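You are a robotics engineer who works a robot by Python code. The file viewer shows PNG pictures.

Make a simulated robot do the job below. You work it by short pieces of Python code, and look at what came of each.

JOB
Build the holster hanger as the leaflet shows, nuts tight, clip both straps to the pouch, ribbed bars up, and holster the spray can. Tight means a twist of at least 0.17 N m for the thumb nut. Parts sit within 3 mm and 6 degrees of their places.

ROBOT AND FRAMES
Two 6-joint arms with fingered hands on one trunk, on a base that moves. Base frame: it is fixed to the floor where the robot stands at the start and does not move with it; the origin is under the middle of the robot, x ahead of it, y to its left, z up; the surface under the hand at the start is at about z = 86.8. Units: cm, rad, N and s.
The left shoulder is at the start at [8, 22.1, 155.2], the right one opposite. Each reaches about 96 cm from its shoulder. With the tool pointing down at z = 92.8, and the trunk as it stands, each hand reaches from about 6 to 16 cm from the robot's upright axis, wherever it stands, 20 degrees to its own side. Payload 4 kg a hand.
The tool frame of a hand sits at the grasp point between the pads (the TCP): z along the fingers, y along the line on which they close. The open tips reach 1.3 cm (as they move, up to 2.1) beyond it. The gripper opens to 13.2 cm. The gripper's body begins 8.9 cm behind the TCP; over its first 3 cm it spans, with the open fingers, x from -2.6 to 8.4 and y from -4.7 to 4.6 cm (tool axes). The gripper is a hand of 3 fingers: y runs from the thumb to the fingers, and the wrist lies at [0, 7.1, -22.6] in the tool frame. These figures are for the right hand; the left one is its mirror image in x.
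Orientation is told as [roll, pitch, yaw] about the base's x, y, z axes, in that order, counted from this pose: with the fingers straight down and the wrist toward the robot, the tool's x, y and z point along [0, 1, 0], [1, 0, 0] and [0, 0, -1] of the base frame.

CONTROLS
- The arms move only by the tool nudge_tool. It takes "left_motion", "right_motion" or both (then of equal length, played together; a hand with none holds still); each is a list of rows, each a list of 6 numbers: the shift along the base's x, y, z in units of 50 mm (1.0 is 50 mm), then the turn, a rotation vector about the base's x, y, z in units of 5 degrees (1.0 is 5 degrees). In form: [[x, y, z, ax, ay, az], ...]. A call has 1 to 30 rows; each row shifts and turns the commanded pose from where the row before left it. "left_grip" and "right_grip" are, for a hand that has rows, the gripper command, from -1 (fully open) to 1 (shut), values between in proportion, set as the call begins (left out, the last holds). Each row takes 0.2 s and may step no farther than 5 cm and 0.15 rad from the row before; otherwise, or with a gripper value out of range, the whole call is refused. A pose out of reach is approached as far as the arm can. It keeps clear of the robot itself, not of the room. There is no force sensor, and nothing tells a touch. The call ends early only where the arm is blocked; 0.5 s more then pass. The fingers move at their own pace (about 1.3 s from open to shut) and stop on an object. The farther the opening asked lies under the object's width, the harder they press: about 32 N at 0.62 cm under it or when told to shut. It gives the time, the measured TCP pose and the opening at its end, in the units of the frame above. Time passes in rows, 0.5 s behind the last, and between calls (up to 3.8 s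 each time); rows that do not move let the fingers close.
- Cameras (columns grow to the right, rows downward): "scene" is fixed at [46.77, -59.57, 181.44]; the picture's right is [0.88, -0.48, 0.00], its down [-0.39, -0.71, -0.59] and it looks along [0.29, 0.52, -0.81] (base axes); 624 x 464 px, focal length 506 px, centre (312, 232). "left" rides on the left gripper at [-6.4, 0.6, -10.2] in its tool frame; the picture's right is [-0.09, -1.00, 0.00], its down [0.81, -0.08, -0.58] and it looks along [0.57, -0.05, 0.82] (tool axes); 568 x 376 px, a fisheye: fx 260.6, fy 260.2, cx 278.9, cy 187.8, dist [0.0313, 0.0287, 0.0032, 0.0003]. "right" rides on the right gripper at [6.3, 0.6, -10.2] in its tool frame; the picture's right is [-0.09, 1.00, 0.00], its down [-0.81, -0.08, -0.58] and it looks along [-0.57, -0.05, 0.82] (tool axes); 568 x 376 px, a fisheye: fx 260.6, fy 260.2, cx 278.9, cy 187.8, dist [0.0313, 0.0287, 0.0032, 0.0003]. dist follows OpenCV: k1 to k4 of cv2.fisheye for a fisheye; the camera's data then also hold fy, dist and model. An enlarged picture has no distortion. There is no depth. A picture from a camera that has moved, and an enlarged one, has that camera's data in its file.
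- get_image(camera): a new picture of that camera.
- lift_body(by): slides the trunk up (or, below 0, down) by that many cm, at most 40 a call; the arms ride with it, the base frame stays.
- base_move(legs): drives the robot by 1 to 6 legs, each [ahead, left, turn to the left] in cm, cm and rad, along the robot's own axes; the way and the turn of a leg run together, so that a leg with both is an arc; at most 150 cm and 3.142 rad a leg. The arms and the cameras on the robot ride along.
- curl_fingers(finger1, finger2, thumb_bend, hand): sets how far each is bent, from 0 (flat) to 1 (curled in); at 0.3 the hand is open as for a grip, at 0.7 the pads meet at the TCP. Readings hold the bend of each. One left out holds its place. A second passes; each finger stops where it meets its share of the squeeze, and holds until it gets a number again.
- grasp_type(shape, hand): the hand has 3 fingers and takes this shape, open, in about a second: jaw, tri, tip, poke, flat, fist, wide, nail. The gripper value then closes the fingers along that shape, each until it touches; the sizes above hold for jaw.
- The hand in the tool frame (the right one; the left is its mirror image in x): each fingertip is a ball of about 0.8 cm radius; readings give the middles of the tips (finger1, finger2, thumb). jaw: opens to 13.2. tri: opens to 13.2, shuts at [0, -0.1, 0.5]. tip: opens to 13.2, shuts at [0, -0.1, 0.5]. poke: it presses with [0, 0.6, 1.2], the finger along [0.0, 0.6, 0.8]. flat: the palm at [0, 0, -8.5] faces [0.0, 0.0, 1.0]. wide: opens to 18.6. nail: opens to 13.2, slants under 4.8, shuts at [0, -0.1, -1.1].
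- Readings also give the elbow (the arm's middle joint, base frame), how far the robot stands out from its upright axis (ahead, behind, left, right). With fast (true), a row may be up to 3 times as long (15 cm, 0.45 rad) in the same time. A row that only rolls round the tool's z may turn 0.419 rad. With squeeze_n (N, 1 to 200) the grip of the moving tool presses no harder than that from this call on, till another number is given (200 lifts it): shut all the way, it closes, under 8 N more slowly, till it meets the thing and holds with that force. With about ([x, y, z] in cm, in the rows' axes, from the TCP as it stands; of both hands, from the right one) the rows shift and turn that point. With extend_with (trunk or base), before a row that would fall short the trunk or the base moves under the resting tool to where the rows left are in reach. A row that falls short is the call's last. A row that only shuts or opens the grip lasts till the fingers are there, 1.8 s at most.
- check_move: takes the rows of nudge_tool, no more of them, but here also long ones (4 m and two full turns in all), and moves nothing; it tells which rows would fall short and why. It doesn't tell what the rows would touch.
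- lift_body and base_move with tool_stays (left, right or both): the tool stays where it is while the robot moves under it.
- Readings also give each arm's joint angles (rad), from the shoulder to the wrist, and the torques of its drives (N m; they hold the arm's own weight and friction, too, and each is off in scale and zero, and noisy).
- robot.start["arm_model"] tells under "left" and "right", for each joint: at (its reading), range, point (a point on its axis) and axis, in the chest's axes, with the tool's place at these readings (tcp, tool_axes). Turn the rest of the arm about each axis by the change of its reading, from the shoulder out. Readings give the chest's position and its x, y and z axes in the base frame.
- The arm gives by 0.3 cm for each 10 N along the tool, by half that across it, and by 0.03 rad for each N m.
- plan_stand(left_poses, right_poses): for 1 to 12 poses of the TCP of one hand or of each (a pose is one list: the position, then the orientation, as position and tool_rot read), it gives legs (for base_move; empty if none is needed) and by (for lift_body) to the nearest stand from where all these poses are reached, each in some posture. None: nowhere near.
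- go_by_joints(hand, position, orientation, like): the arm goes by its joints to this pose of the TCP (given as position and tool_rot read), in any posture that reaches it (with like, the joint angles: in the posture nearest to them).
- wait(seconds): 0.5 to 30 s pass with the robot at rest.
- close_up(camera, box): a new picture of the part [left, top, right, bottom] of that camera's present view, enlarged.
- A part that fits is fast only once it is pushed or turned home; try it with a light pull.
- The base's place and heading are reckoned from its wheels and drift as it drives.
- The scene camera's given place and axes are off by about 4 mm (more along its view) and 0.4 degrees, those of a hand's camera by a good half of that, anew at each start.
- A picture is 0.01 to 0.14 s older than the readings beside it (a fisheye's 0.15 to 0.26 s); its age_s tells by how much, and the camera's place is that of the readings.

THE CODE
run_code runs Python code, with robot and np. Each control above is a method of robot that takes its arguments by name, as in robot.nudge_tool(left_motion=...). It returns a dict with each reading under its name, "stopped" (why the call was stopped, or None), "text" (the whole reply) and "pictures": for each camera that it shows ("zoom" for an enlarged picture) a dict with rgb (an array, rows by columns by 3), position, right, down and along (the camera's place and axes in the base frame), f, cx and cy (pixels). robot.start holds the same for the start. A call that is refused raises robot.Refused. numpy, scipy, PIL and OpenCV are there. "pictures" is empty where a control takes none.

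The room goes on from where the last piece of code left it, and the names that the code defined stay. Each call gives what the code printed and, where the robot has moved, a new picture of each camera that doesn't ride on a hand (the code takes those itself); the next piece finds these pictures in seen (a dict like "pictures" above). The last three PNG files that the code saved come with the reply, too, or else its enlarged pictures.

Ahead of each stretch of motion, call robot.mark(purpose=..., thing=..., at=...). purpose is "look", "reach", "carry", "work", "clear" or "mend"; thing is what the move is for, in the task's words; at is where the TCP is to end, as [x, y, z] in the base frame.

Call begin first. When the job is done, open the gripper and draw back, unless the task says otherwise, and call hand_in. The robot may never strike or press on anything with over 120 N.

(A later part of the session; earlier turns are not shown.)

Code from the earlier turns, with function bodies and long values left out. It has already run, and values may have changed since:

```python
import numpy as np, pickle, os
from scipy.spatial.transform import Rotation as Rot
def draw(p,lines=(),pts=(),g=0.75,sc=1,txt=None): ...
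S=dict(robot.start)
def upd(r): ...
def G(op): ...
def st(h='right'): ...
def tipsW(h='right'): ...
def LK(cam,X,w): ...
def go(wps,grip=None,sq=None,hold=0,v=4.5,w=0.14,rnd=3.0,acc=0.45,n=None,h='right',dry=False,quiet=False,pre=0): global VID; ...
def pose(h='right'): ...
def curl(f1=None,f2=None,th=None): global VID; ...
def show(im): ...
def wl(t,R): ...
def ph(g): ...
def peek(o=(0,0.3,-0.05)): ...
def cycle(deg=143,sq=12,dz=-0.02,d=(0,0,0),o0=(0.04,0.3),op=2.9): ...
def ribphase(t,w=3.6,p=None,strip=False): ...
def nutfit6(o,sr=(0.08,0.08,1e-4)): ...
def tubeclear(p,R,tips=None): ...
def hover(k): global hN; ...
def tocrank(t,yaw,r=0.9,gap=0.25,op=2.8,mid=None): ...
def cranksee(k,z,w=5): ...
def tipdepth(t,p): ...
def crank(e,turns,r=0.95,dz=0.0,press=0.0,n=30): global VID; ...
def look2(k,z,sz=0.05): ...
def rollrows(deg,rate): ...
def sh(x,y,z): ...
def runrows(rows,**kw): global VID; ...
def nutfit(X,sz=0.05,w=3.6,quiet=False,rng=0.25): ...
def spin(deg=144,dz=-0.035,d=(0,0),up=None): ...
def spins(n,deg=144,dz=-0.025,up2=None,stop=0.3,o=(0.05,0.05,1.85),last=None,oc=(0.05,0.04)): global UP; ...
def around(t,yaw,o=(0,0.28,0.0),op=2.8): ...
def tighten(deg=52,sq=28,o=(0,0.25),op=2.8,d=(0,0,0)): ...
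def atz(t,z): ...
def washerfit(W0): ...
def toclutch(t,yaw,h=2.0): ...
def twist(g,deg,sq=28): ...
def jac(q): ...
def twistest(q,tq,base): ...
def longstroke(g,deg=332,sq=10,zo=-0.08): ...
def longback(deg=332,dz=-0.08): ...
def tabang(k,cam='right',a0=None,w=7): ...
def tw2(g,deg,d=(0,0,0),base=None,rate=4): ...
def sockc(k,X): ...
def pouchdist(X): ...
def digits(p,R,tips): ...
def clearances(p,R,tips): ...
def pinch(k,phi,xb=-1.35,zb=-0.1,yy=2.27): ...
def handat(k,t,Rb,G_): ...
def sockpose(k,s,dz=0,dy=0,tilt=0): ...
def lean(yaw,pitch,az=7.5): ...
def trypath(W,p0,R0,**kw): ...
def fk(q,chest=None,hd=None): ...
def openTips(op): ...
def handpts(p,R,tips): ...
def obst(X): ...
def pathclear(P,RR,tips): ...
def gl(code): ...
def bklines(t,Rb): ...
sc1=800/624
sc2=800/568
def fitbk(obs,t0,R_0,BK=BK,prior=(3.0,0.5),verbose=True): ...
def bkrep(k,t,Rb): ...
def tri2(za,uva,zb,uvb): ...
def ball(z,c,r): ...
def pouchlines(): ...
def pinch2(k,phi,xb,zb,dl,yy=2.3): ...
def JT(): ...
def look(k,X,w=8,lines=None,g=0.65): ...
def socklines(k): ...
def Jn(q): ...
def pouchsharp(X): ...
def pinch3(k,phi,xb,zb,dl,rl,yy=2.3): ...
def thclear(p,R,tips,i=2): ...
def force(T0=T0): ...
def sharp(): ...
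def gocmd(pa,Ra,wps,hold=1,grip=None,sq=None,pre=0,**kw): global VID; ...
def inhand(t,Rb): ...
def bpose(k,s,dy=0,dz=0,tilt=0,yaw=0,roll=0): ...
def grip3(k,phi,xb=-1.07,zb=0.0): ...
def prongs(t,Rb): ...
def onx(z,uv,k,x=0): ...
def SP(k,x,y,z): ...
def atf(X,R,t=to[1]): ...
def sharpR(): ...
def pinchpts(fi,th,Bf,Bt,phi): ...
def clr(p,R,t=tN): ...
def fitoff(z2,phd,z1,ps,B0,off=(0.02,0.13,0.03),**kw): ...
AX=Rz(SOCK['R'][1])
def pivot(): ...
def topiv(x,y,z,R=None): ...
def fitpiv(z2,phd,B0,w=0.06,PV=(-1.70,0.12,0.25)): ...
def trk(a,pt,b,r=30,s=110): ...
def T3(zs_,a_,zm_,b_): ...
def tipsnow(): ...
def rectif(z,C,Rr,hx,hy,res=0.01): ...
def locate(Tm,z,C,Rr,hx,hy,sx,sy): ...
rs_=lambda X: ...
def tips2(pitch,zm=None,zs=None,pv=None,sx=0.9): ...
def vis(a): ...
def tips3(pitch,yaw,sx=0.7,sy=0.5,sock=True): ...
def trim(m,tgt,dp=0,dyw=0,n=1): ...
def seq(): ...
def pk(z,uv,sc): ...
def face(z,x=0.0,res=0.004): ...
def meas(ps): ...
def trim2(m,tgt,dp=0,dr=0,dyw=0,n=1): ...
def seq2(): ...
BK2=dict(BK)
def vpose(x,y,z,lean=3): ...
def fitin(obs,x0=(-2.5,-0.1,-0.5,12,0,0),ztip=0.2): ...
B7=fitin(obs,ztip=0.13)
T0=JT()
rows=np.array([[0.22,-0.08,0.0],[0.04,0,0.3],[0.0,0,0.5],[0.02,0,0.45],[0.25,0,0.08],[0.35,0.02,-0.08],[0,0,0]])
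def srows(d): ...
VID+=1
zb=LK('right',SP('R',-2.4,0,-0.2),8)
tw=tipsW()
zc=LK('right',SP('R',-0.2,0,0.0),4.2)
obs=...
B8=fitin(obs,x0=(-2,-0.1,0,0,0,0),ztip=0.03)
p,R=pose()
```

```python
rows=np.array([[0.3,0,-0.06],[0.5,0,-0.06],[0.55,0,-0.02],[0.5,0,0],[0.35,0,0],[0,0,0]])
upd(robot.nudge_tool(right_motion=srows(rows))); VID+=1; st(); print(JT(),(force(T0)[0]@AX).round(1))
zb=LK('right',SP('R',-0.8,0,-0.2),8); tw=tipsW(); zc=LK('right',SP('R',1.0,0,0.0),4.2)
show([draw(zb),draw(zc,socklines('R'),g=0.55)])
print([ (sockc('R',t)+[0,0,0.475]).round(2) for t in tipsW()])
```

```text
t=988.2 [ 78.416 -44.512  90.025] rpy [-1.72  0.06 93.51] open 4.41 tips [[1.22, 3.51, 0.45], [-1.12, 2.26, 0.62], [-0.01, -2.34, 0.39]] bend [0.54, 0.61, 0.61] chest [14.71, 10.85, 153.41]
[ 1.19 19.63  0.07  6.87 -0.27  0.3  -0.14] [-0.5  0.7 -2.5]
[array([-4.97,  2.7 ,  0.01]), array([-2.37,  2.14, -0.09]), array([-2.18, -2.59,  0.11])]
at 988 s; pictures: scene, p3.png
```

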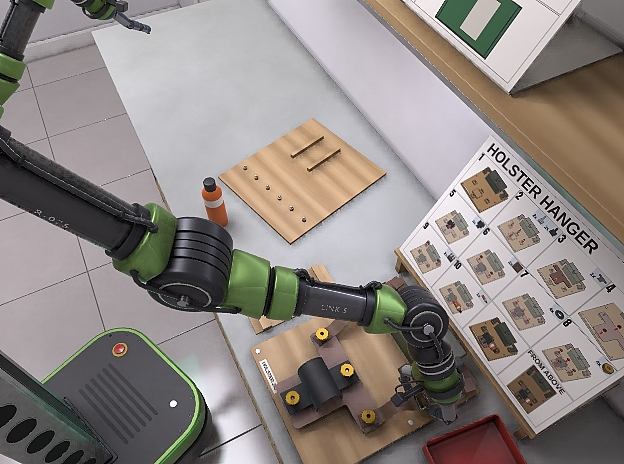

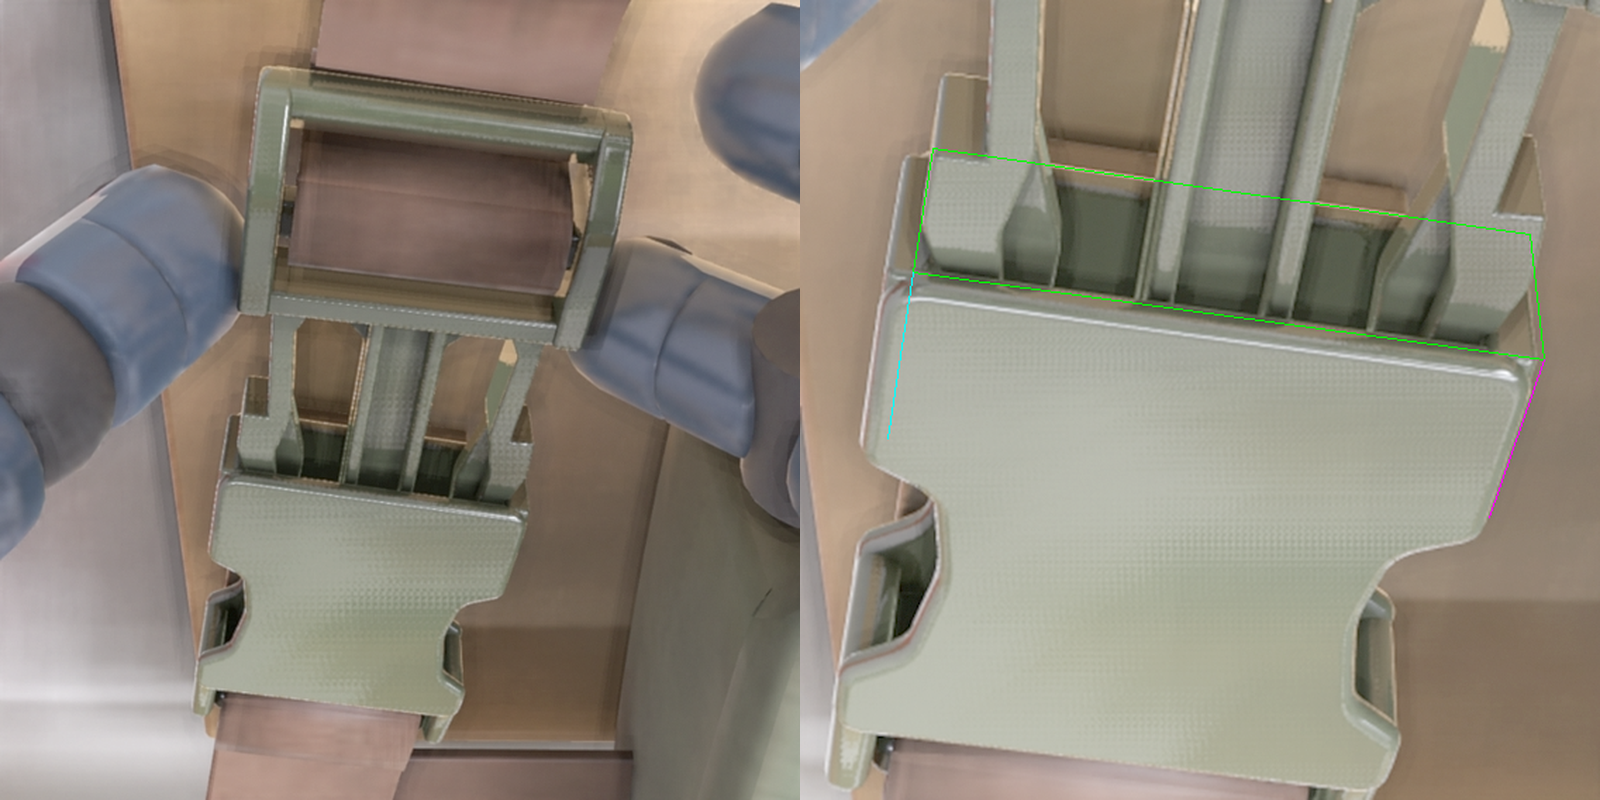

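```python
fiV,thV=[-1.21,1.72,0.49],[-0.01,-1.87,0.45]
def vpose(x,y,z,lean=2):
    g=pinchpts(fiV,thV,[x,y+1.85,z],[x,y-1.94,z],lean)
    return SP('R',*g[0]),AX@g[1]
tgt=vpose(-5.6,-0.14,-1.0,1)
robot.mark(purpose='mend',thing='strap buckle',at=list(map(float,tgt[0].round(1))))
go([tgt],grip=G(5.4),sq=200,pre=2,v=1.0,hold=1); st(); print(JT())
zb=LK('right',SP('R',-3.2,0,-0.6),8.5); zc=LK('right',SP('R',-0.2,0,0.0),4.2)
show([draw(zb),draw(zc,socklines('R'),g=0.55)])
print([ (sockc('R',t)+[0,0,0.475]).round(2) for t in tipsW()])
```

```text
rows 9 margin 0.67 can 32.3 every row is in reach
t=990.2 at [ 75.211 -43.699  88.944] err [ 0.072  0.058 -0.039] rot err [ 0.06  0.01 -0.08] yaw 96.0 open 5.4 chest z 153.41
t=990.2 [ 75.211 -43.699  88.944] rpy [-1.09 -0.29 96.03] open 5.4 tips [[1.11, 3.61, 0.51], [-1.16, 3.41, 0.51], [-0.01, -3.62, 0.42]] bend [0.53, 0.54, 0.54] chest [14.69, 10.85, 153.41]
[ 0.72 16.55  0.03  7.42 -0.25  0.04 -0.27]
[array([-8.34,  2.84, -1.09]), array([-6.12,  3.37, -1.05]), array([-4.99, -3.66, -1.02])]
at 990 s; pictures: scene, p4.png
```

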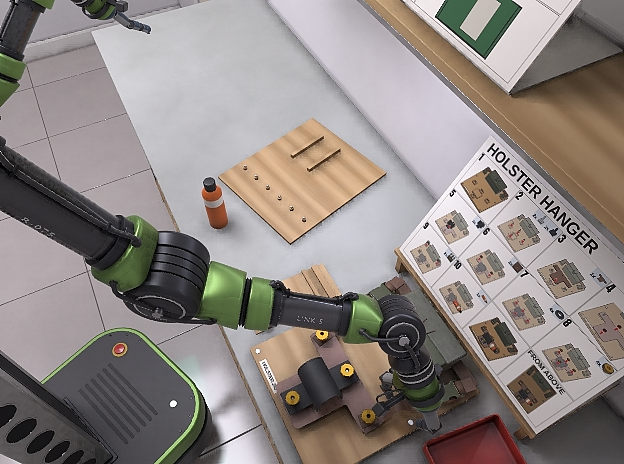

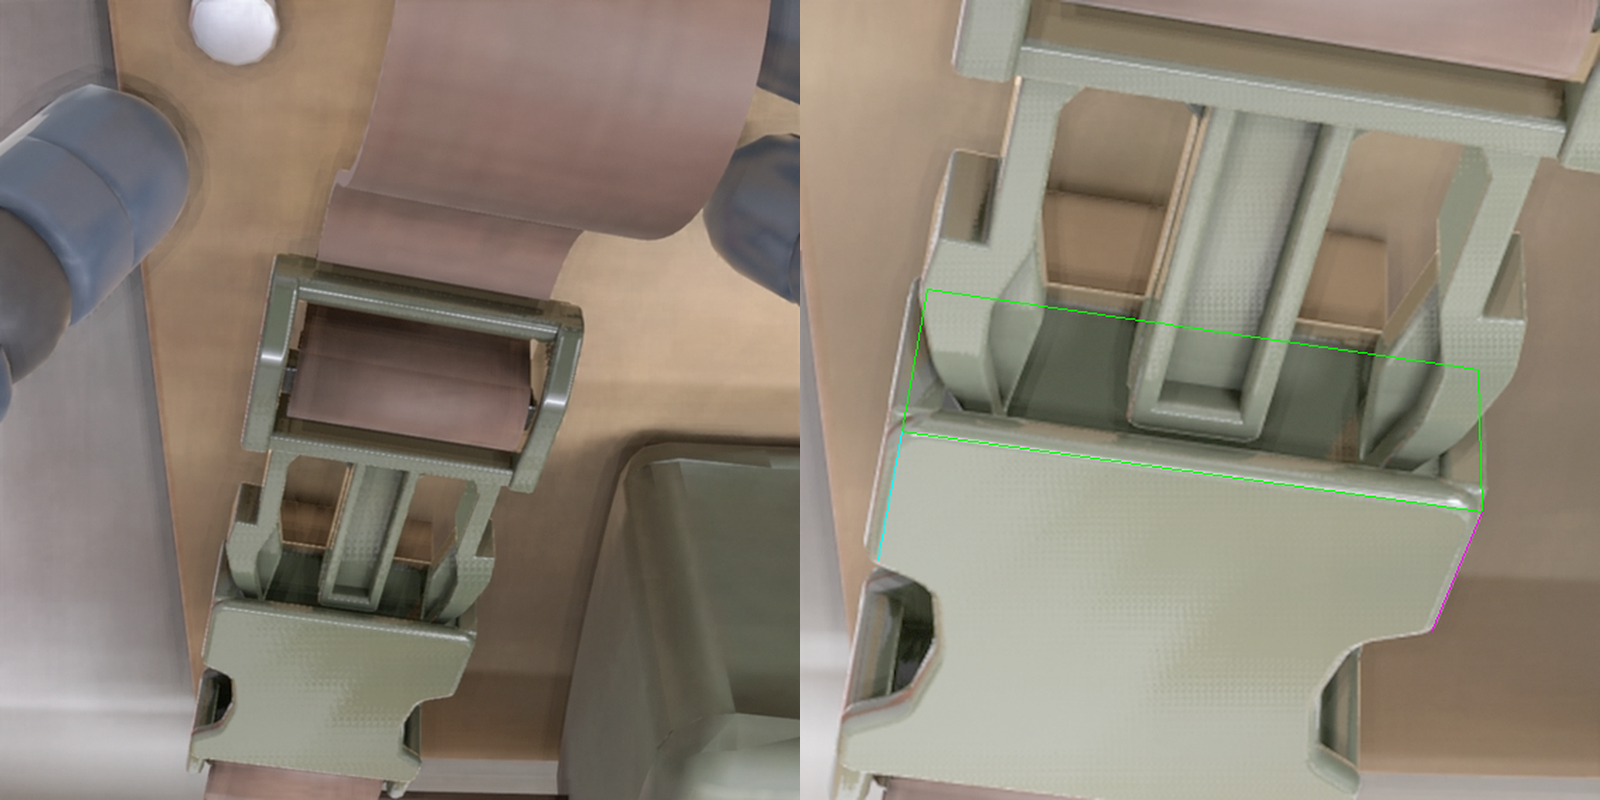

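```python
obs=[(zb,{'shL':(532,492),'shR':(241,450),'reL':(584,318),'reR':(272,265)},sc2,0.02),(zc,{'shR':(152,73),'cR':(328,424),'cL':(458,441),'baL':(727,322),'baR':(138,238)},sc2,0.02)]
B9=fitbk(obs,*B7,BK=BK2); bkrep('R',*B9); B9=fitin(obs,ztip=0.03)
print('tail',[(sockc('R',B9[0]+B9[1]@[-2.15,y_,z_])+[0,0,0.475]).round(2) for y_ in (1.63,-1.63) for z_ in (0.05,-0.47)])
p,R=pose(); print([((p+R@np.array(t)-B9[0])@B9[1]).round(2) for t in (fiV,thV)])
zd=LK('right',SP('R',-4.4,0,-0.6),4.5)
show([draw(zd,g=0.55),draw(zb,prongs(*B9)+bklines(*B9)[:3]+[ball(zb,p+R@np.array(t),r_) for t,r_ in ((fiV,0.72),(thV,0.82))])])
```

```text
res [ 0.6 -1.  -0.5 -1.5 -0.8  0.9  0.9  1.4 -0.1 -0.4 -0.3  0.2  0.6  0.3  1.2 -0.2 -1.6  0.3]
R shoulder rel. slot [-2.75 -0.07 -0.07] roll -0.6 tilt 2.7 yaw 0.1 tips [array([0.35, 0.99, 0.07]), array([ 0.35, -1.11,  0.09])]
res [ 0.4 -1.  -0.4 -1.6 -1.1  1.1  0.9  1.5 -0.  -0.5 -0.2  0.1  0.7  0.2  1.1 -0.2 -1.4  0.1 -0.5  0.7]
R shoulder rel. slot [-2.73 -0.06 -0.09] roll -0.5 tilt 2.8 yaw 0.2 tips [array([0.37, 1.  , 0.06]), array([ 0.37, -1.1 ,  0.07])]
tail [array([-4.88,  1.56, -0.15]), array([-4.86,  1.56, -0.67]), array([-4.87, -1.7 , -0.12]), array([-4.85, -1.7 , -0.64])]
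[array([-2.85,  1.86, -0.8 ]), array([-2.86, -1.92, -0.84])]
at 990 s; pictures: p5.png
```

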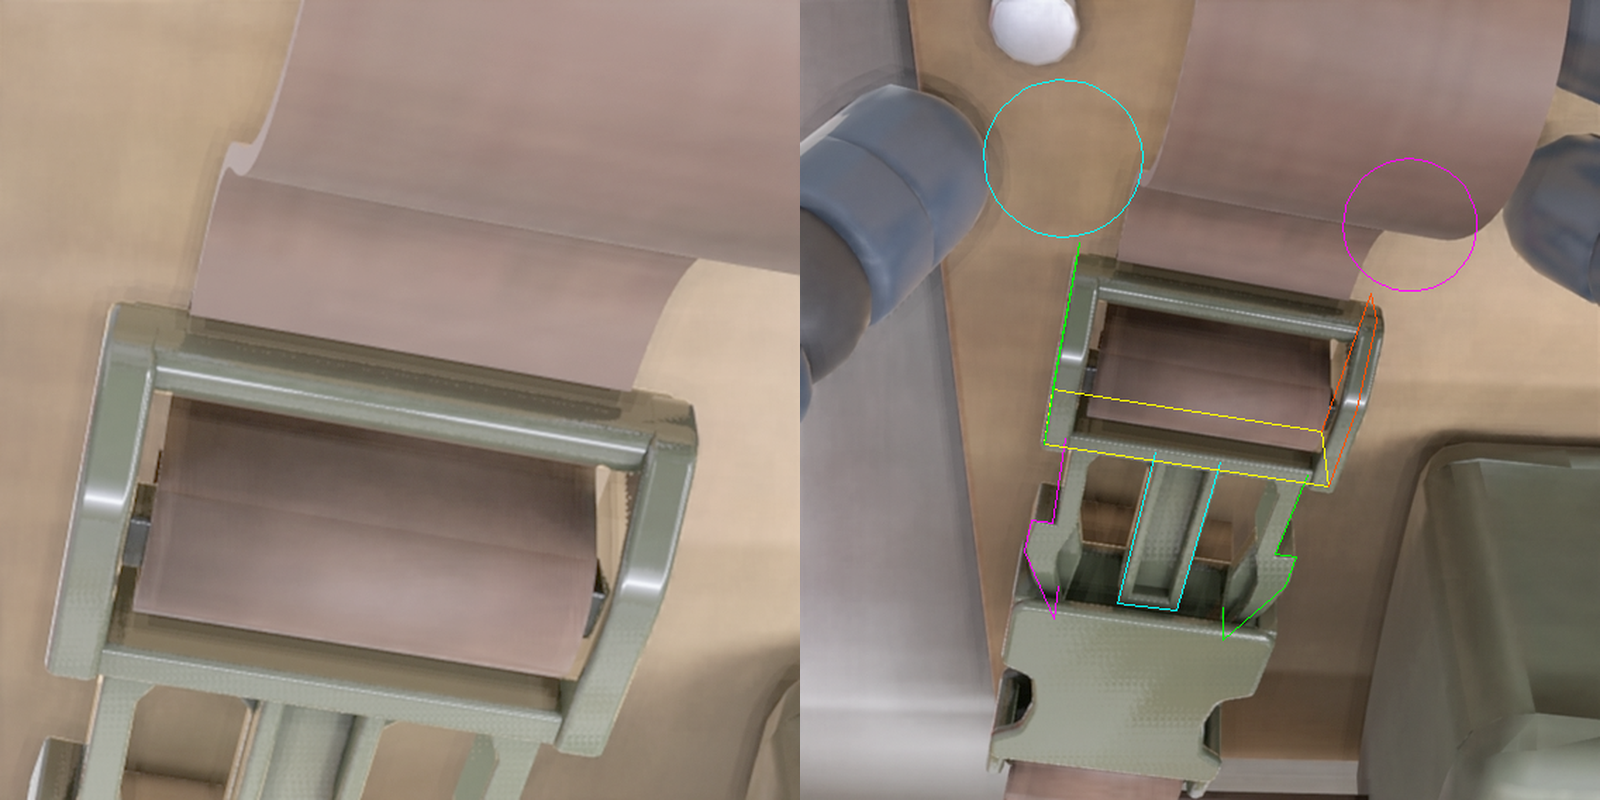

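```python
tgt=vpose(-5.62,-0.08,-0.42,1)
go([tgt],n=2)
curl(f2=0.638,th=0.637); T0=JT(); print(T0)
zb=LK('right',SP('R',-3.2,0,-0.3),8.5); tw=tipsW()
show([draw(zb),draw(zb,prongs(*B9)+bklines(*B9)[:3]+[ball(zb,c,r) for c,r in zip(tw,(0.72,0.72,0.82))])])
print([ (sockc('R',t)+[0,0,0.475]).round(2) for t in tipsW()],[((t-B9[0])@B9[1]).round(2) for t in tipsW()])
```

```text
rows 2 margin 0.85 can 32.2 every row is in reach
t=991.2 at [ 75.073 -43.639  89.582] err [-0.059  0.055  0.019] rot err [ 0.09  0.03 -0.03] yaw 96.0 open 5.4 chest z 153.41
t=992.0 [ 75.109 -43.689  89.598] rpy [-1.09 -0.29 96.03] open 4.29 tips [[1.11, 3.61, 0.51], [-1.13, 1.87, 0.55], [0.04, -2.13, 0.38]] bend [0.53, 0.63, 0.63] chest [14.7, 10.86, 153.41]
[ 0.71 16.97 -0.45  6.84 -0.37  0.21 -0.14]
[array([-8.44,  2.83, -0.44]), array([-5.77,  1.89, -0.44]), array([-5.61, -2.28, -0.32])] [array([-5.71,  2.91, -0.05]), array([-3.05,  1.96, -0.2 ]), array([-2.9 , -2.21, -0.11])]
at 992 s; pictures: scene, p6.png
```

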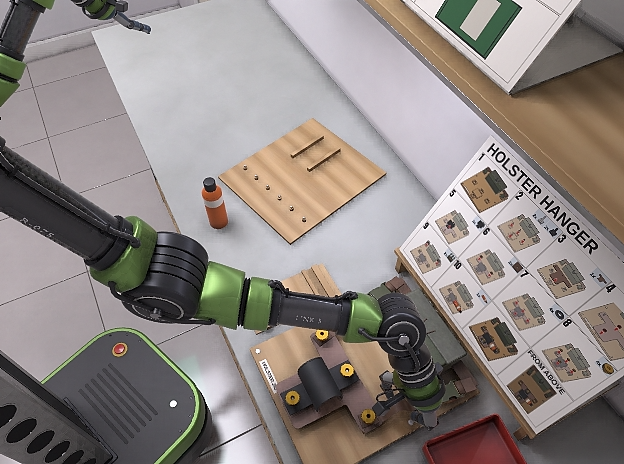

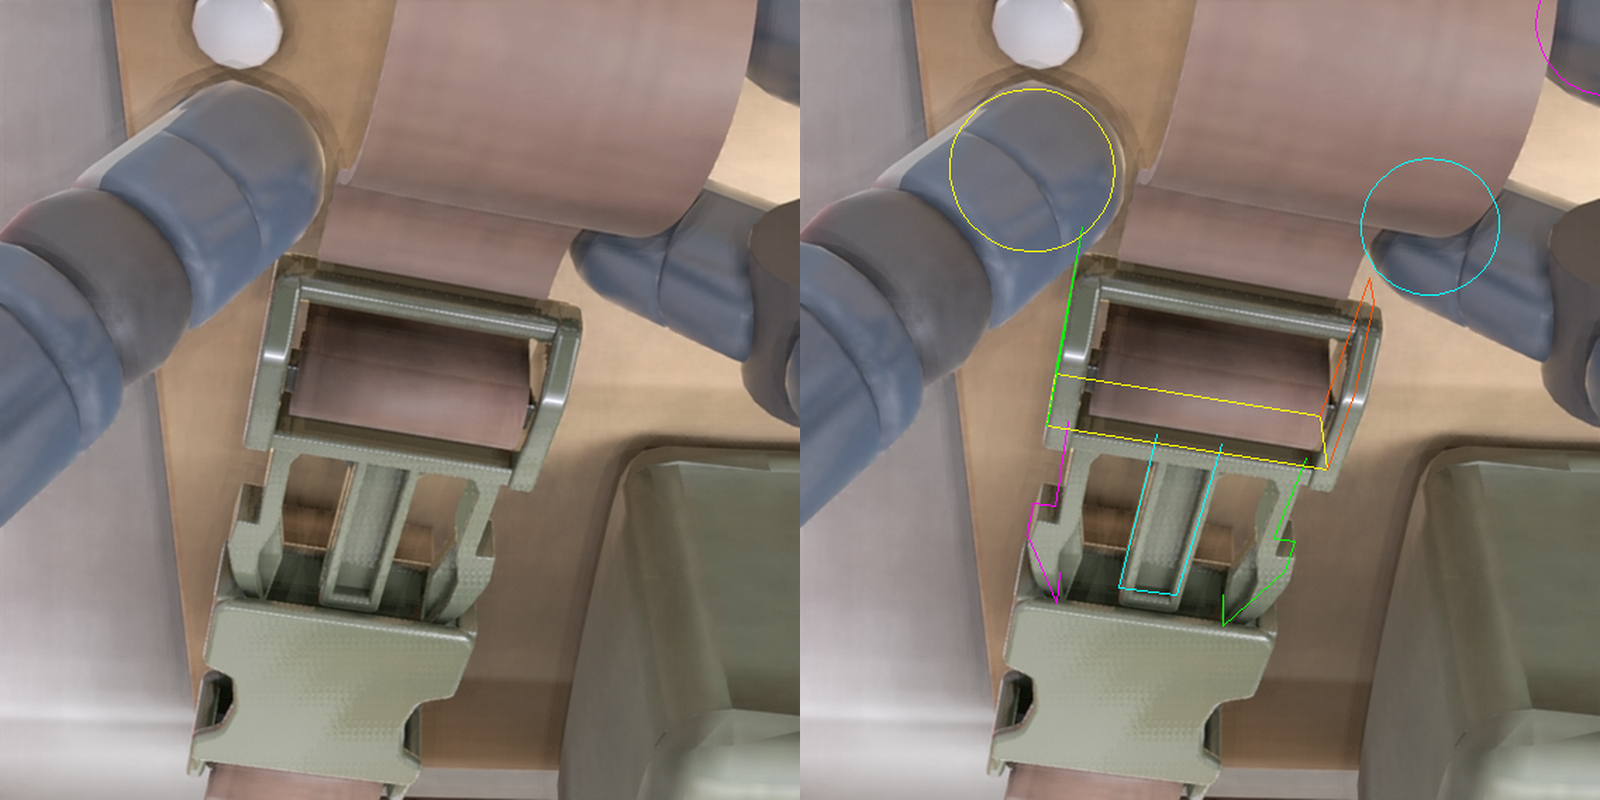

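```python
robot.mark(purpose='work',thing='strap buckle',at=list(map(float,vpose(-2.7,-0.08,-0.2,1)[0].round(1))))
curl(f2=0.647,th=0.649); T0=JT()
zb=LK('right',SP('R',-3.2,0,-0.3),8.5); tw=tipsW()
show([draw(zb),draw(zb,prongs(*B9)+bklines(*B9)[:3]+[ball(zb,c,r) for c,r in zip(tw,(0.72,0.72,0.82))])])
print([ (sockc('R',t)+[0,0,0.475]).round(2) for t in tipsW()],[((t-B9[0])@B9[1]).round(2) for t in tipsW()])
```

```text
t=992.9 [ 75.109 -43.689  89.593] rpy [-1.09 -0.29 96.03] open 4.1 tips [[1.11, 3.61, 0.51], [-1.23, 1.89, 0.5], [0.01, -1.91, 0.3]] bend [0.53, 0.64, 0.64] chest [14.69, 10.85, 153.41]
[array([-8.44,  2.83, -0.44]), array([-5.68,  1.94, -0.4 ]), array([-5.65, -2.06, -0.24])] [array([-5.72,  2.91, -0.06]), array([-2.96,  2.01, -0.15]), array([-2.94, -1.99, -0.03])]
at 993 s; pictures: scene, p7.png
```

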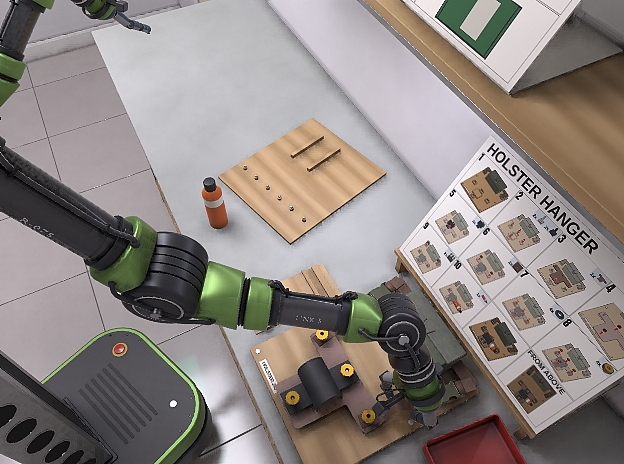

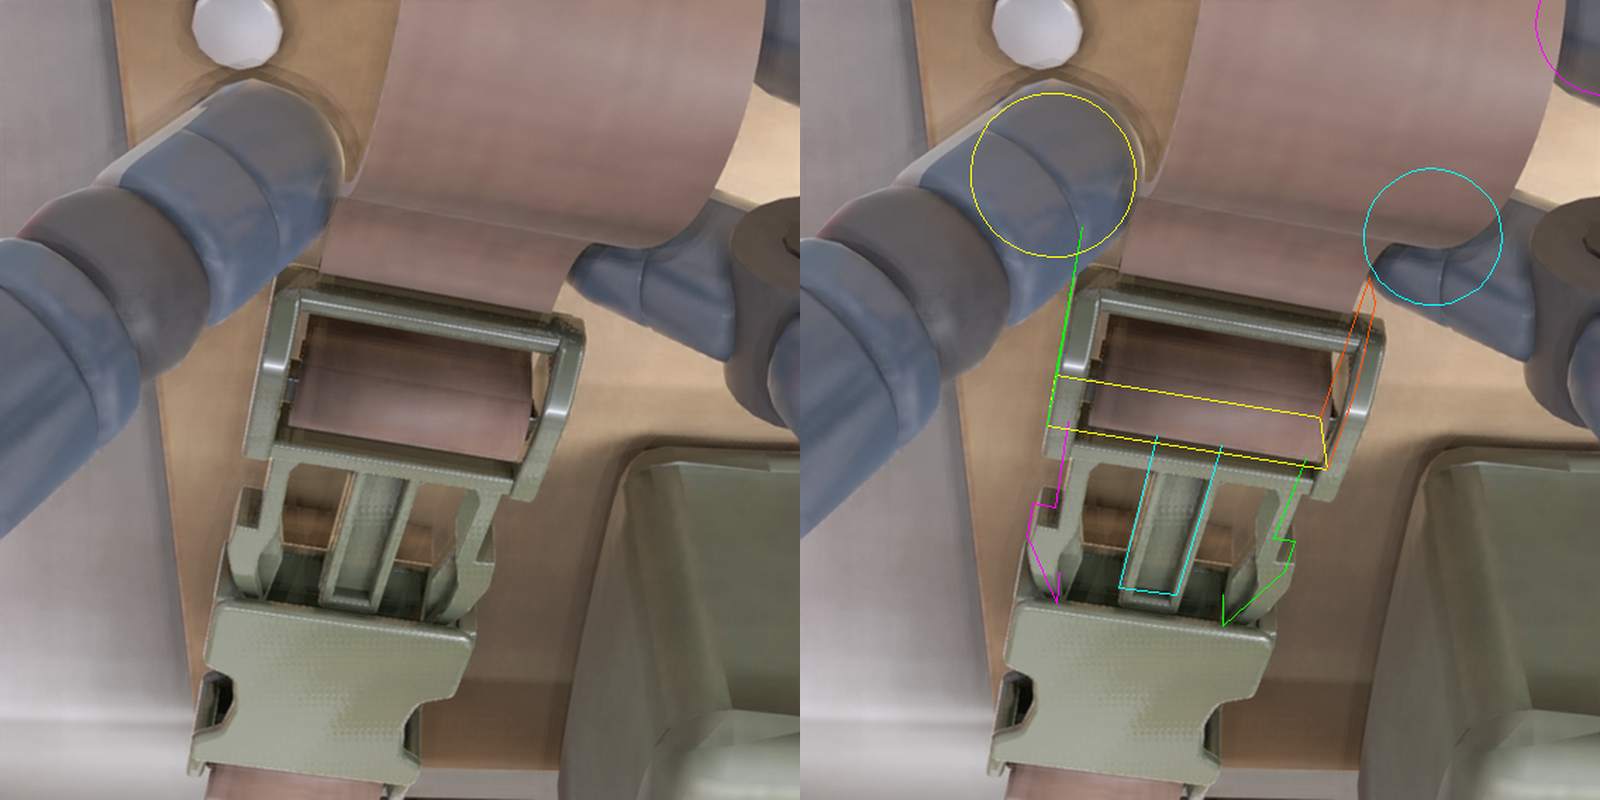

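```python
rows=np.array([[0.25,0,0.03],[0.4,0,0.08],[0.5,0,0.02],[0.45,0,0],[0,0,0]])
upd(robot.nudge_tool(right_motion=srows(rows))); VID+=1; st(); print(JT(),(force(T0)[0]@AX).round(1))
zb=LK('right',SP('R',-1.8,0,-0.2),8); tw=tipsW(); zc=LK('right',SP('R',0,0,0.0),4.2)
show([draw(zb),draw(zc,socklines('R'),g=0.55)])
print([ (sockc('R',t)+[0,0,0.475]).round(2) for t in tipsW()])
```

```text
t=994.8 [ 76.338 -44.125  89.609] rpy [-1.09 -0.11 95.91] open 4.03 tips [[1.11, 3.61, 0.51], [-1.23, 1.89, 0.5], [0.01, -1.91, 0.3]] bend [0.53, 0.64, 0.64] chest [14.56, 10.89, 153.27]
[-2.86 19.44 -0.99  7.95  0.32  1.72  0.24] [-6.9 -1.5  2.1]
[array([-7.14,  2.67, -0.44]), array([-4.38,  1.77, -0.39]), array([-4.36, -2.22, -0.22])]
at 995 s; pictures: scene, p8.png
```

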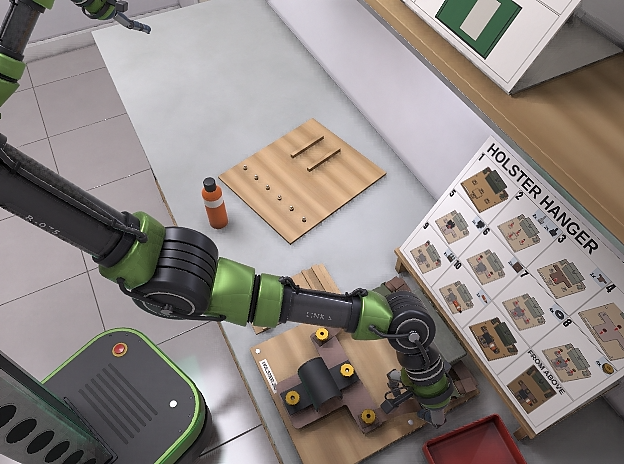

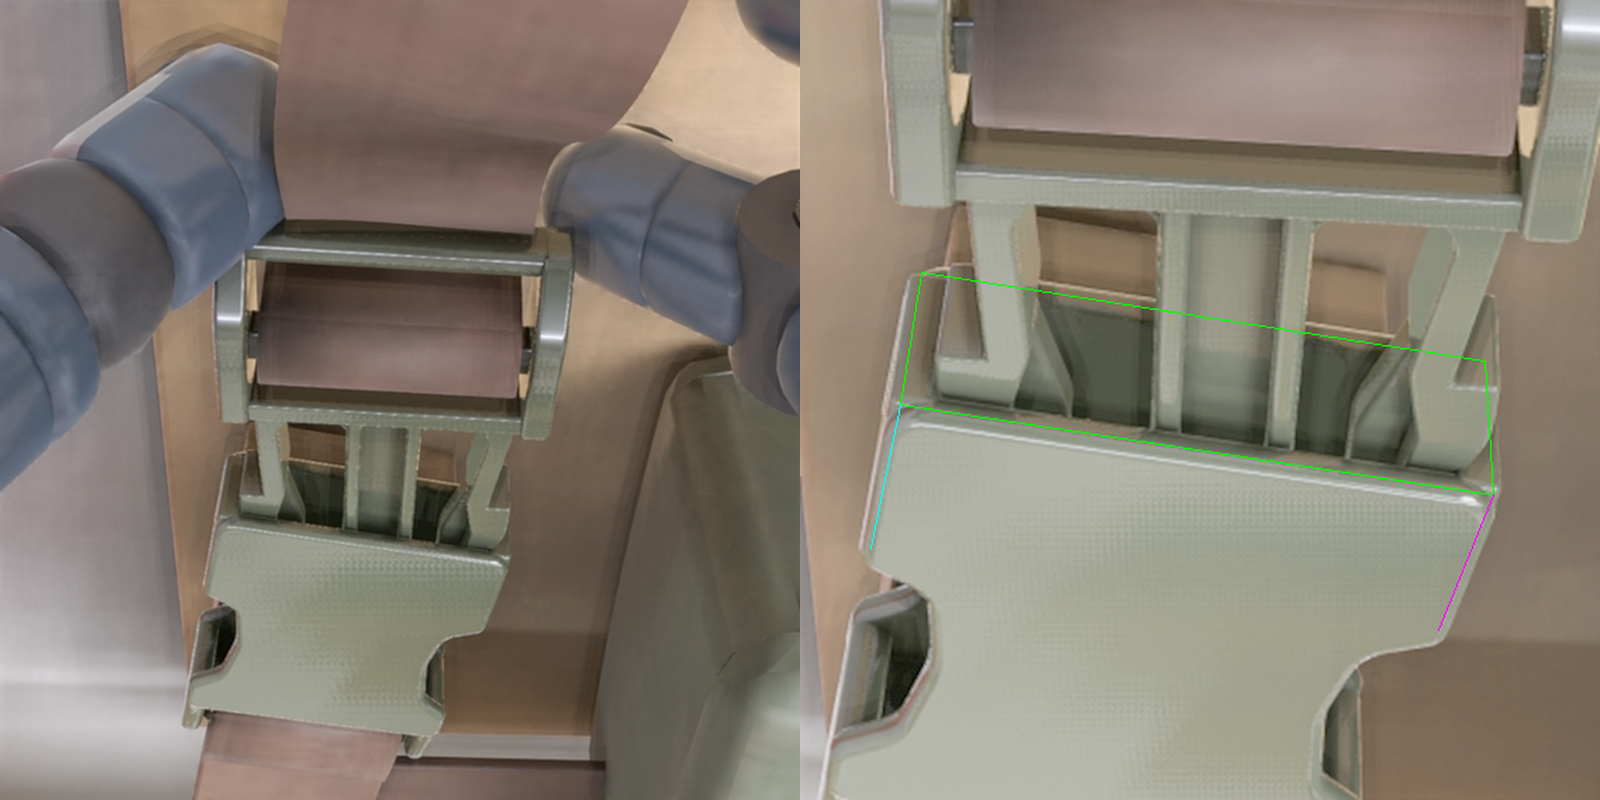

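```python
obs=[(zb,{'shL':(548,439),'shR':(221,421),'reL':(572,252),'reR':(216,240)},sc2,0.02),(zc,{'shL':(779,243),'shR':(96,203)},sc2,0.02)]
B10=fitbk(obs,*B9,BK=BK2); bkrep('R',*B10); B10=fitin(obs,x0=(-2,-0.1,0,0,5,0),ztip=0.06)
print('tail',[(sockc('R',B10[0]+B10[1]@[-2.15,y_,z_])+[0,0,0.475]).round(2) for y_ in (1.63,-1.63) for z_ in (0.05,-0.47)])
print([((t-B10[0])@B10[1]).round(2) for t in tipsW()])
zb=LK('right',SP('R',-1.8,0,-0.2),8); zd=LK('right',SP('R',-4.0,-0.2,-0.3),5.5)
show([draw(zd,g=0.55),draw(zb,prongs(*B10)+bklines(*B10)[:3]+[ball(zb,c,r) for c,r in zip(tw,(0.72,0.72,0.82))])])
show(draw(LK('scene',SP('R',-3,0,0),10),sc=2))
```

```text
res [ 0.2 -0.4 -0.   0.5 -0.3  1.5 -0.2 -1.5  0.2 -0.8  0.2  0.7]
R shoulder rel. slot [-2.   -0.2   0.25] roll 0.9 tilt -5.4 yaw 10.0 tips [array([ 0.86,  1.37, -0.03]), array([ 1.22, -0.7 , -0.06])]
res [ 0.3 -0.2 -0.4  0.9 -0.   0.9 -0.1 -2.   0.3 -0.6 -0.1  1.2  0.6 -0.8]
R shoulder rel. slot [-2.01 -0.21  0.28] roll 0.6 tilt -4.8 yaw 9.8 tips [array([0.85, 1.35, 0.03]), array([ 1.21, -0.72,  0.01])]
tail [array([-4.4 ,  1.03,  0.52]), array([-4.44,  1.03,  0.  ]), array([-3.84, -2.18,  0.49]), array([-3.89, -2.18, -0.03])]
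[array([-4.49,  3.7 , -1.13]), array([-1.94,  2.35, -0.85]), array([-2.61, -1.59, -0.7 ])]
at 995 s; pictures: p9.png, p10.png
```

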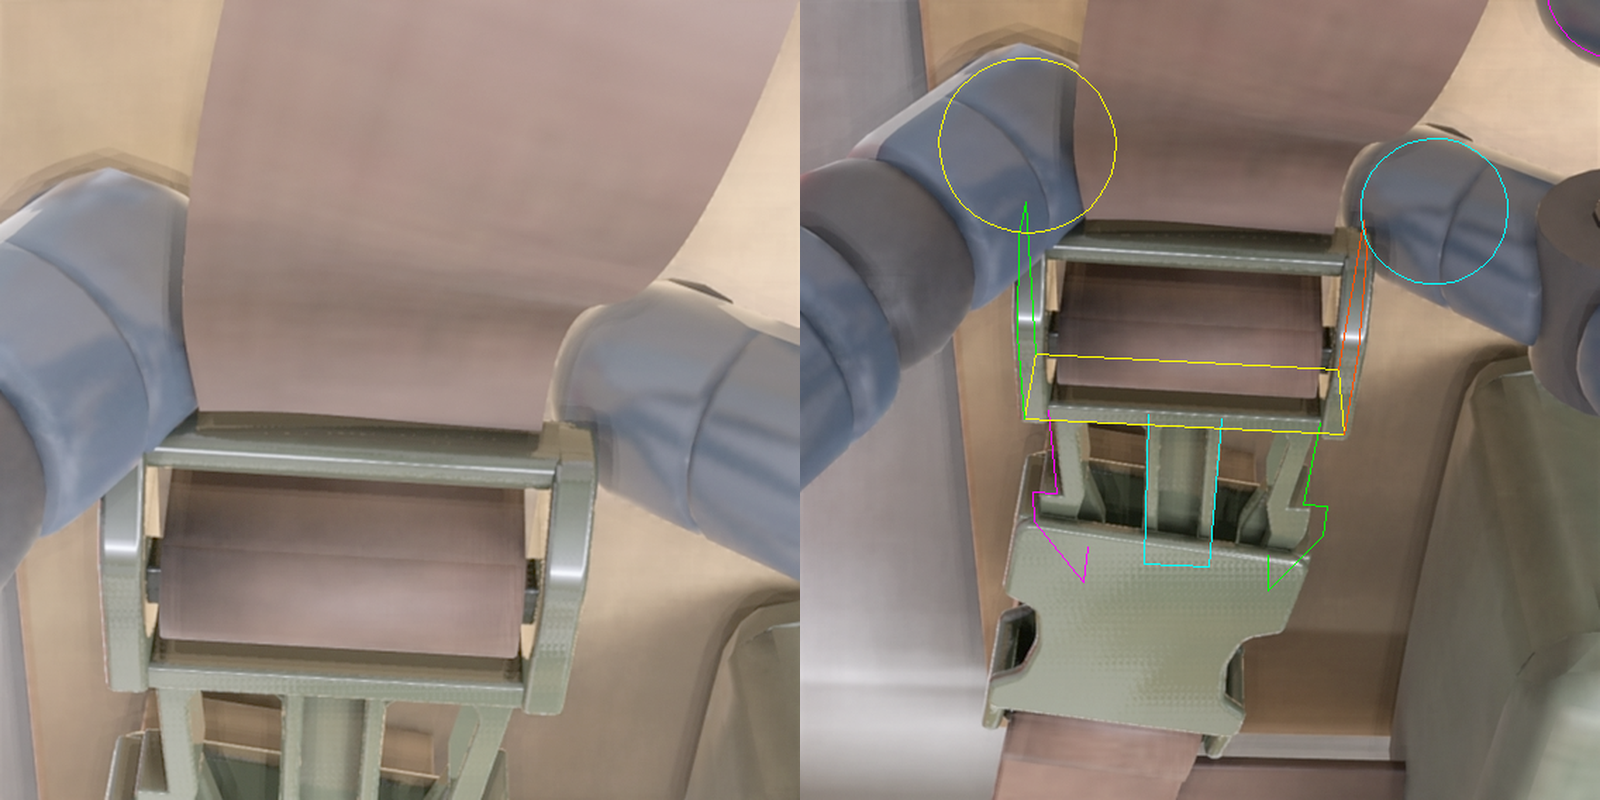

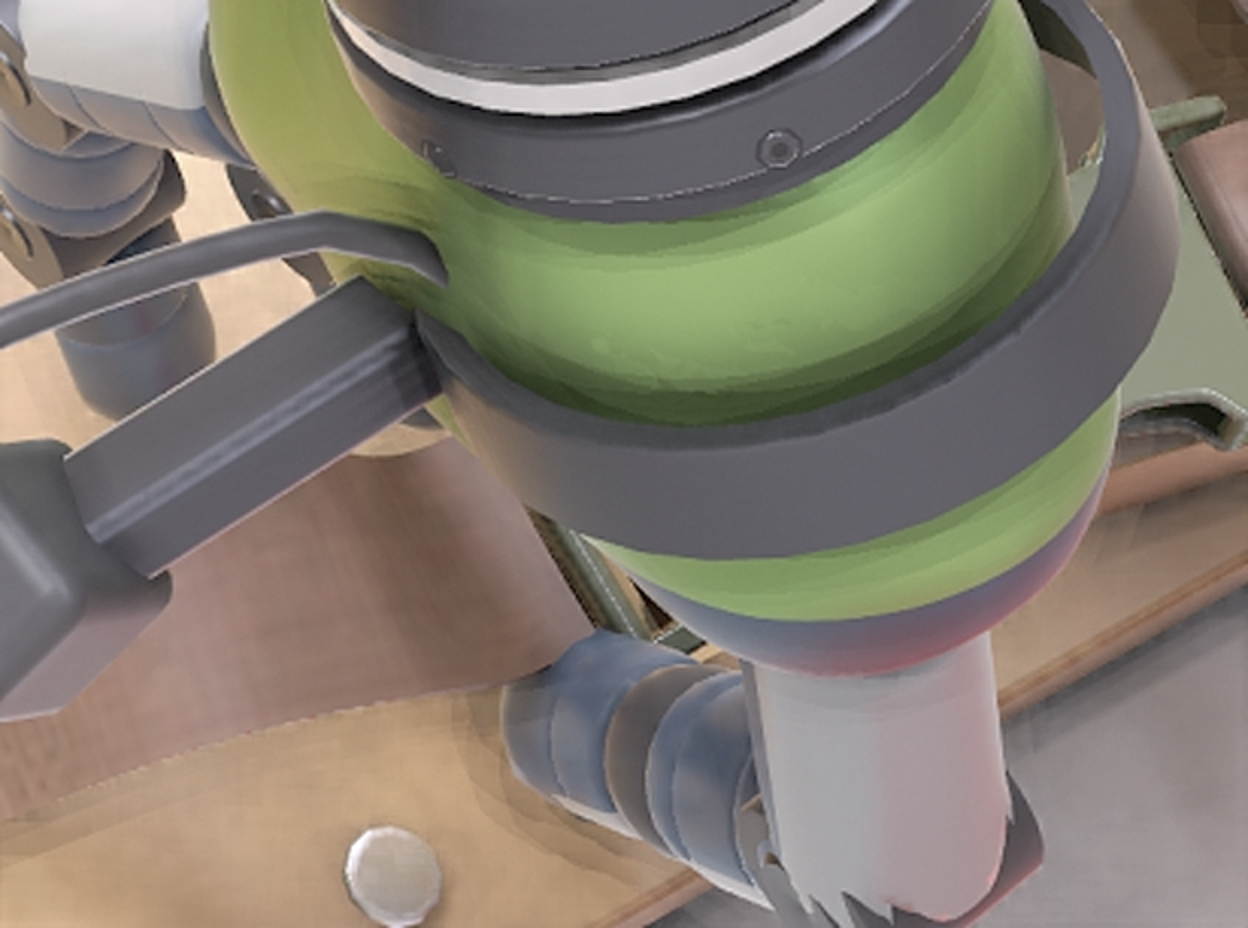

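```python
fiP,thP=[-1.2,2.2,0.6],[0.0,-2.2,0.44]
def ppose(x,y,z,lean=16,yaw=0,roll=0):
    Q=Rot.from_euler('xyz',[roll,0,yaw],degrees=True).as_matrix(); c=np.array([x,y,z])
    g=pinchpts(fiP,thP,c+Q@[0,2.24,0],c+Q@[0,-2.32,0],lean)
    return SP('R',*g[0]),AX@g[1]
for s_ in (-2.6,-1,0,0.15):
    a_=ppose(s_-1.75,-0.08,-0.12); print(s_,np.array(clr(*a_,np.array([[1.14,3.3,0.5],fiP,thP]))),(sockc('R',a_[0]+a_[1]@[1.14,3.3,0.5])+[0,0,0.475]).round(2))
tgt=ppose(-4.4,-0.1,-0.15)
robot.mark(purpose='mend',thing='strap buckle',at=list(map(float,tgt[0].round(1))))
p,R=pose()
go([(p+AX@[-0.3,0,0],R),tgt],grip=G(4.9),sq=200,pre=1,v=0.6,w=0.09,rnd=0.15,hold=1); st(); print(JT())
za=LK('scene',SP('R',-1.6,0,0),7); zb=LK('right',SP('R',-2.4,0,-0.2),8); zc=LK('right',SP('R',-0.2,0,0.0),4.2)
show([draw(za),draw(zb)]); show([draw(zc,socklines('R'),g=0.55),draw(za,socklines('R'))])
print([ (sockc('R',t)+[0,0,0.475]).round(2) for t in tipsW()])
```

```text
-2.6 [4.8  2.47 5.5 ] [-6.83  2.6  -0.71]
-1 [3.22 1.02 4.89] [-5.23  2.6  -0.71]
0 [2.24 0.14 4.71] [-4.23  2.6  -0.71]
0.15 [2.09 0.01 4.7 ] [-4.08  2.6  -0.71]
rows 8 margin 0.8 can 31.4 every row is in reach
t=997.7 at [ 76.599 -44.004  89.778] err [ 0.375 -0.     0.069] rot err [0.1  0.04 0.34] yaw 93.1 open 4.95 chest z 153.32
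t=997.7 [ 76.599 -44.004  89.778] rpy [-15.93   2.23  93.16] open 4.95 tips [[1.18, 3.16, 0.51], [-1.22, 3.29, 0.56], [-0.05, -3.39, 0.41]] bend [0.55, 0.55, 0.55] chest [14.71, 10.91, 153.32]
[ 1.04 15.08  0.55  7.56 -0.2   0.38 -0.21]
[array([-6.53,  2.51, -0.68]), array([-4.33,  3.28, -0.08]), array([-3.66, -3.47,  0.  ])]
at 998 s; pictures: scene, p11.png, p0.png
```

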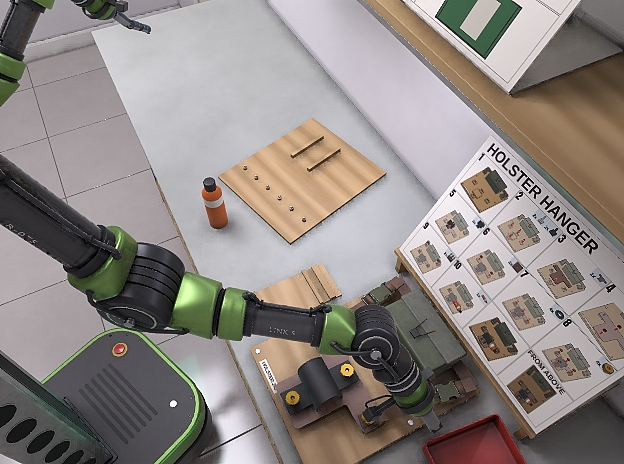

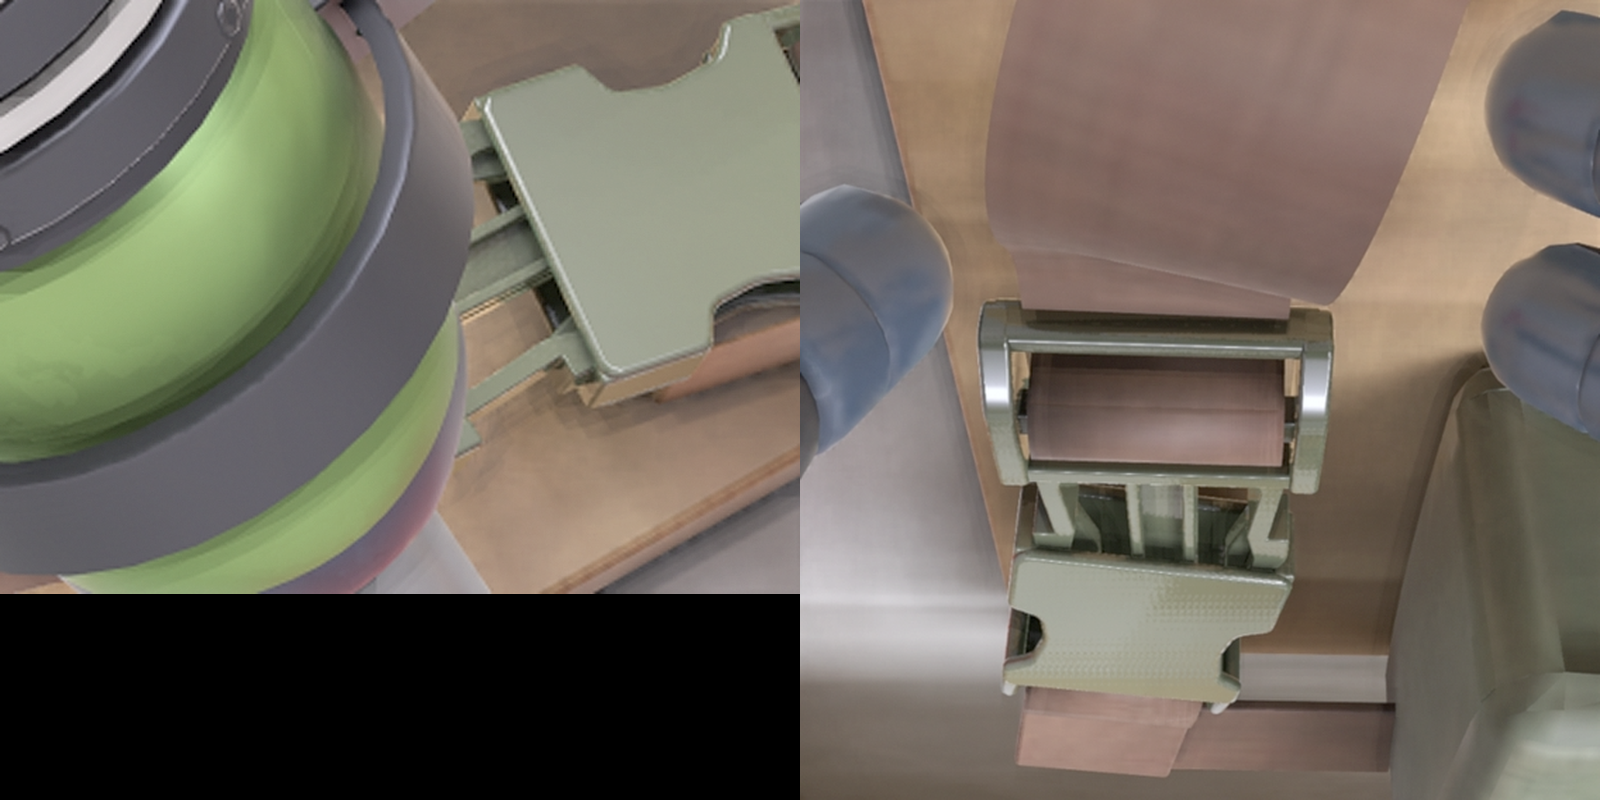

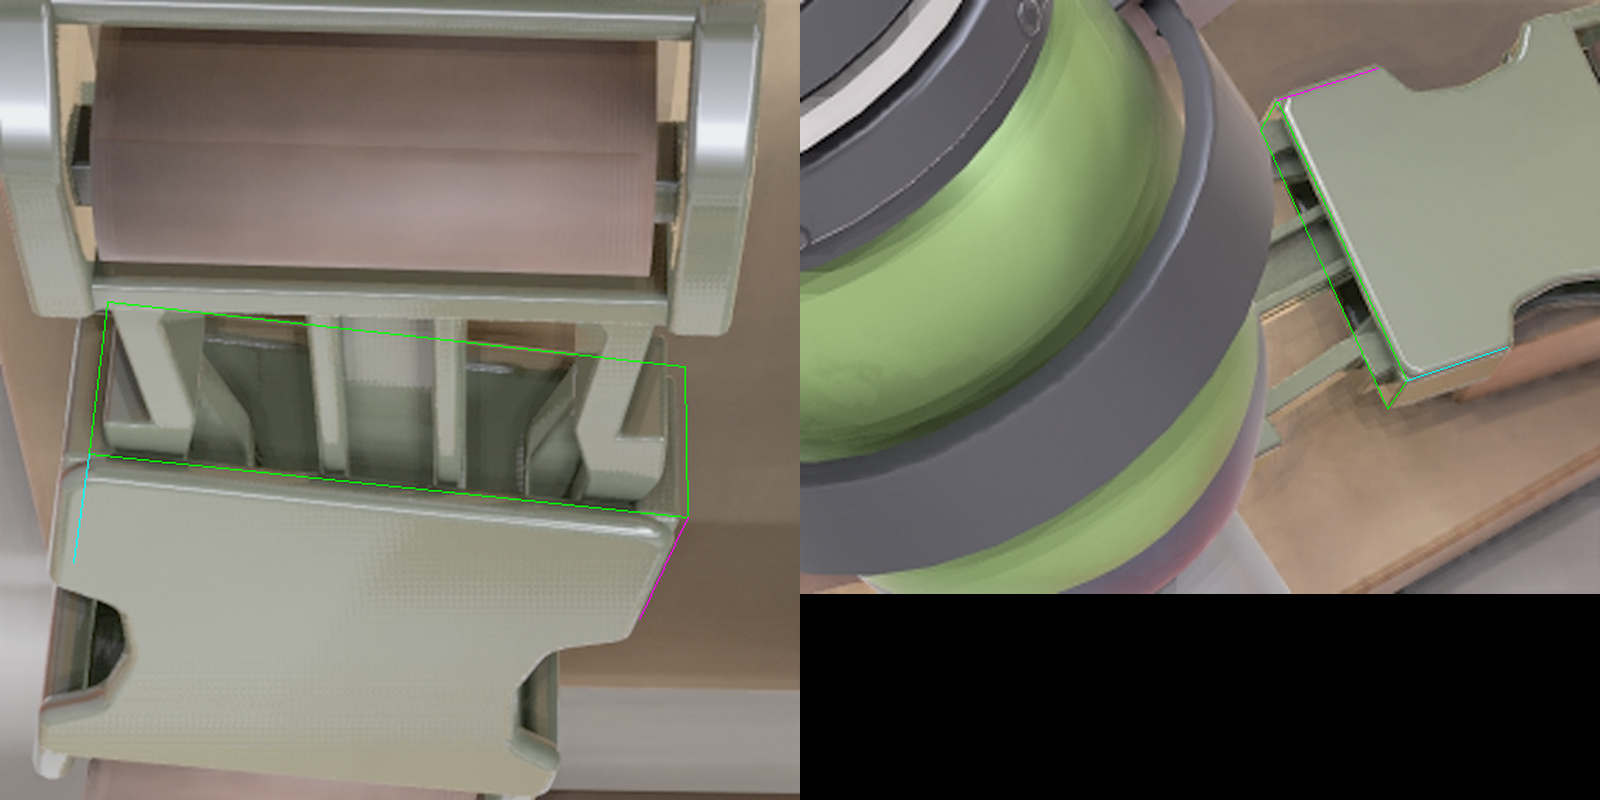

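```python
obs=[(zb,{'shL':(519,493),'shR':(201,485),'reL':(531,335),'reR':(184,325)},sc2,0.02),(zc,{'shL':(727,335),'shR':(33,316)},sc2,0.02)]
zz=dict(za); zz['position']=np.array(za['position'])-np.array([0,0.08,0.05])
B11=fitbk(obs,*B10,BK=BK2); bkrep('R',*B11)
B11=fitin(obs+[(zz,{'shR':(481,440)},sc1,0.02)],x0=(-1.8,-0.1,0,0,8,0),ztip=0.08)
show([draw(za,prongs(*B11)+bklines(*B11)[:3]),draw(zb,prongs(*B11)+bklines(*B11)[:3])])
p,R=pose(); print([((p+R@np.array(t)-B11[0])@B11[1]).round(2) for t in (fiP,thP)])
```

```text
res [-1.1  0.1  0.3 -0.1  0.8 -0.2 -0.7  0.   0.2  0.1  0.5  0.1]
R shoulder rel. slot [-1.85 -0.33  0.21] roll 0.2 tilt -0.9 yaw 9.3 tips [array([1.04, 1.21, 0.17]), array([ 1.37, -0.86,  0.16])]
res [-0.2 -0.4  0.6 -0.3  1.7  0.2 -0.9  0.8  1.1 -0.4  0.8 -0.1  1.4  2.2  0.1  1.3]
R shoulder rel. slot [-1.91 -0.32  0.23] roll 0.1 tilt -1.9 yaw 9.3 tips [array([0.97, 1.21, 0.13]), array([ 1.31, -0.86,  0.13])]
[array([-1.68,  2.86, -0.37]), array([-2.39, -1.65, -0.4 ])]
at 998 s; pictures: p1.png
```

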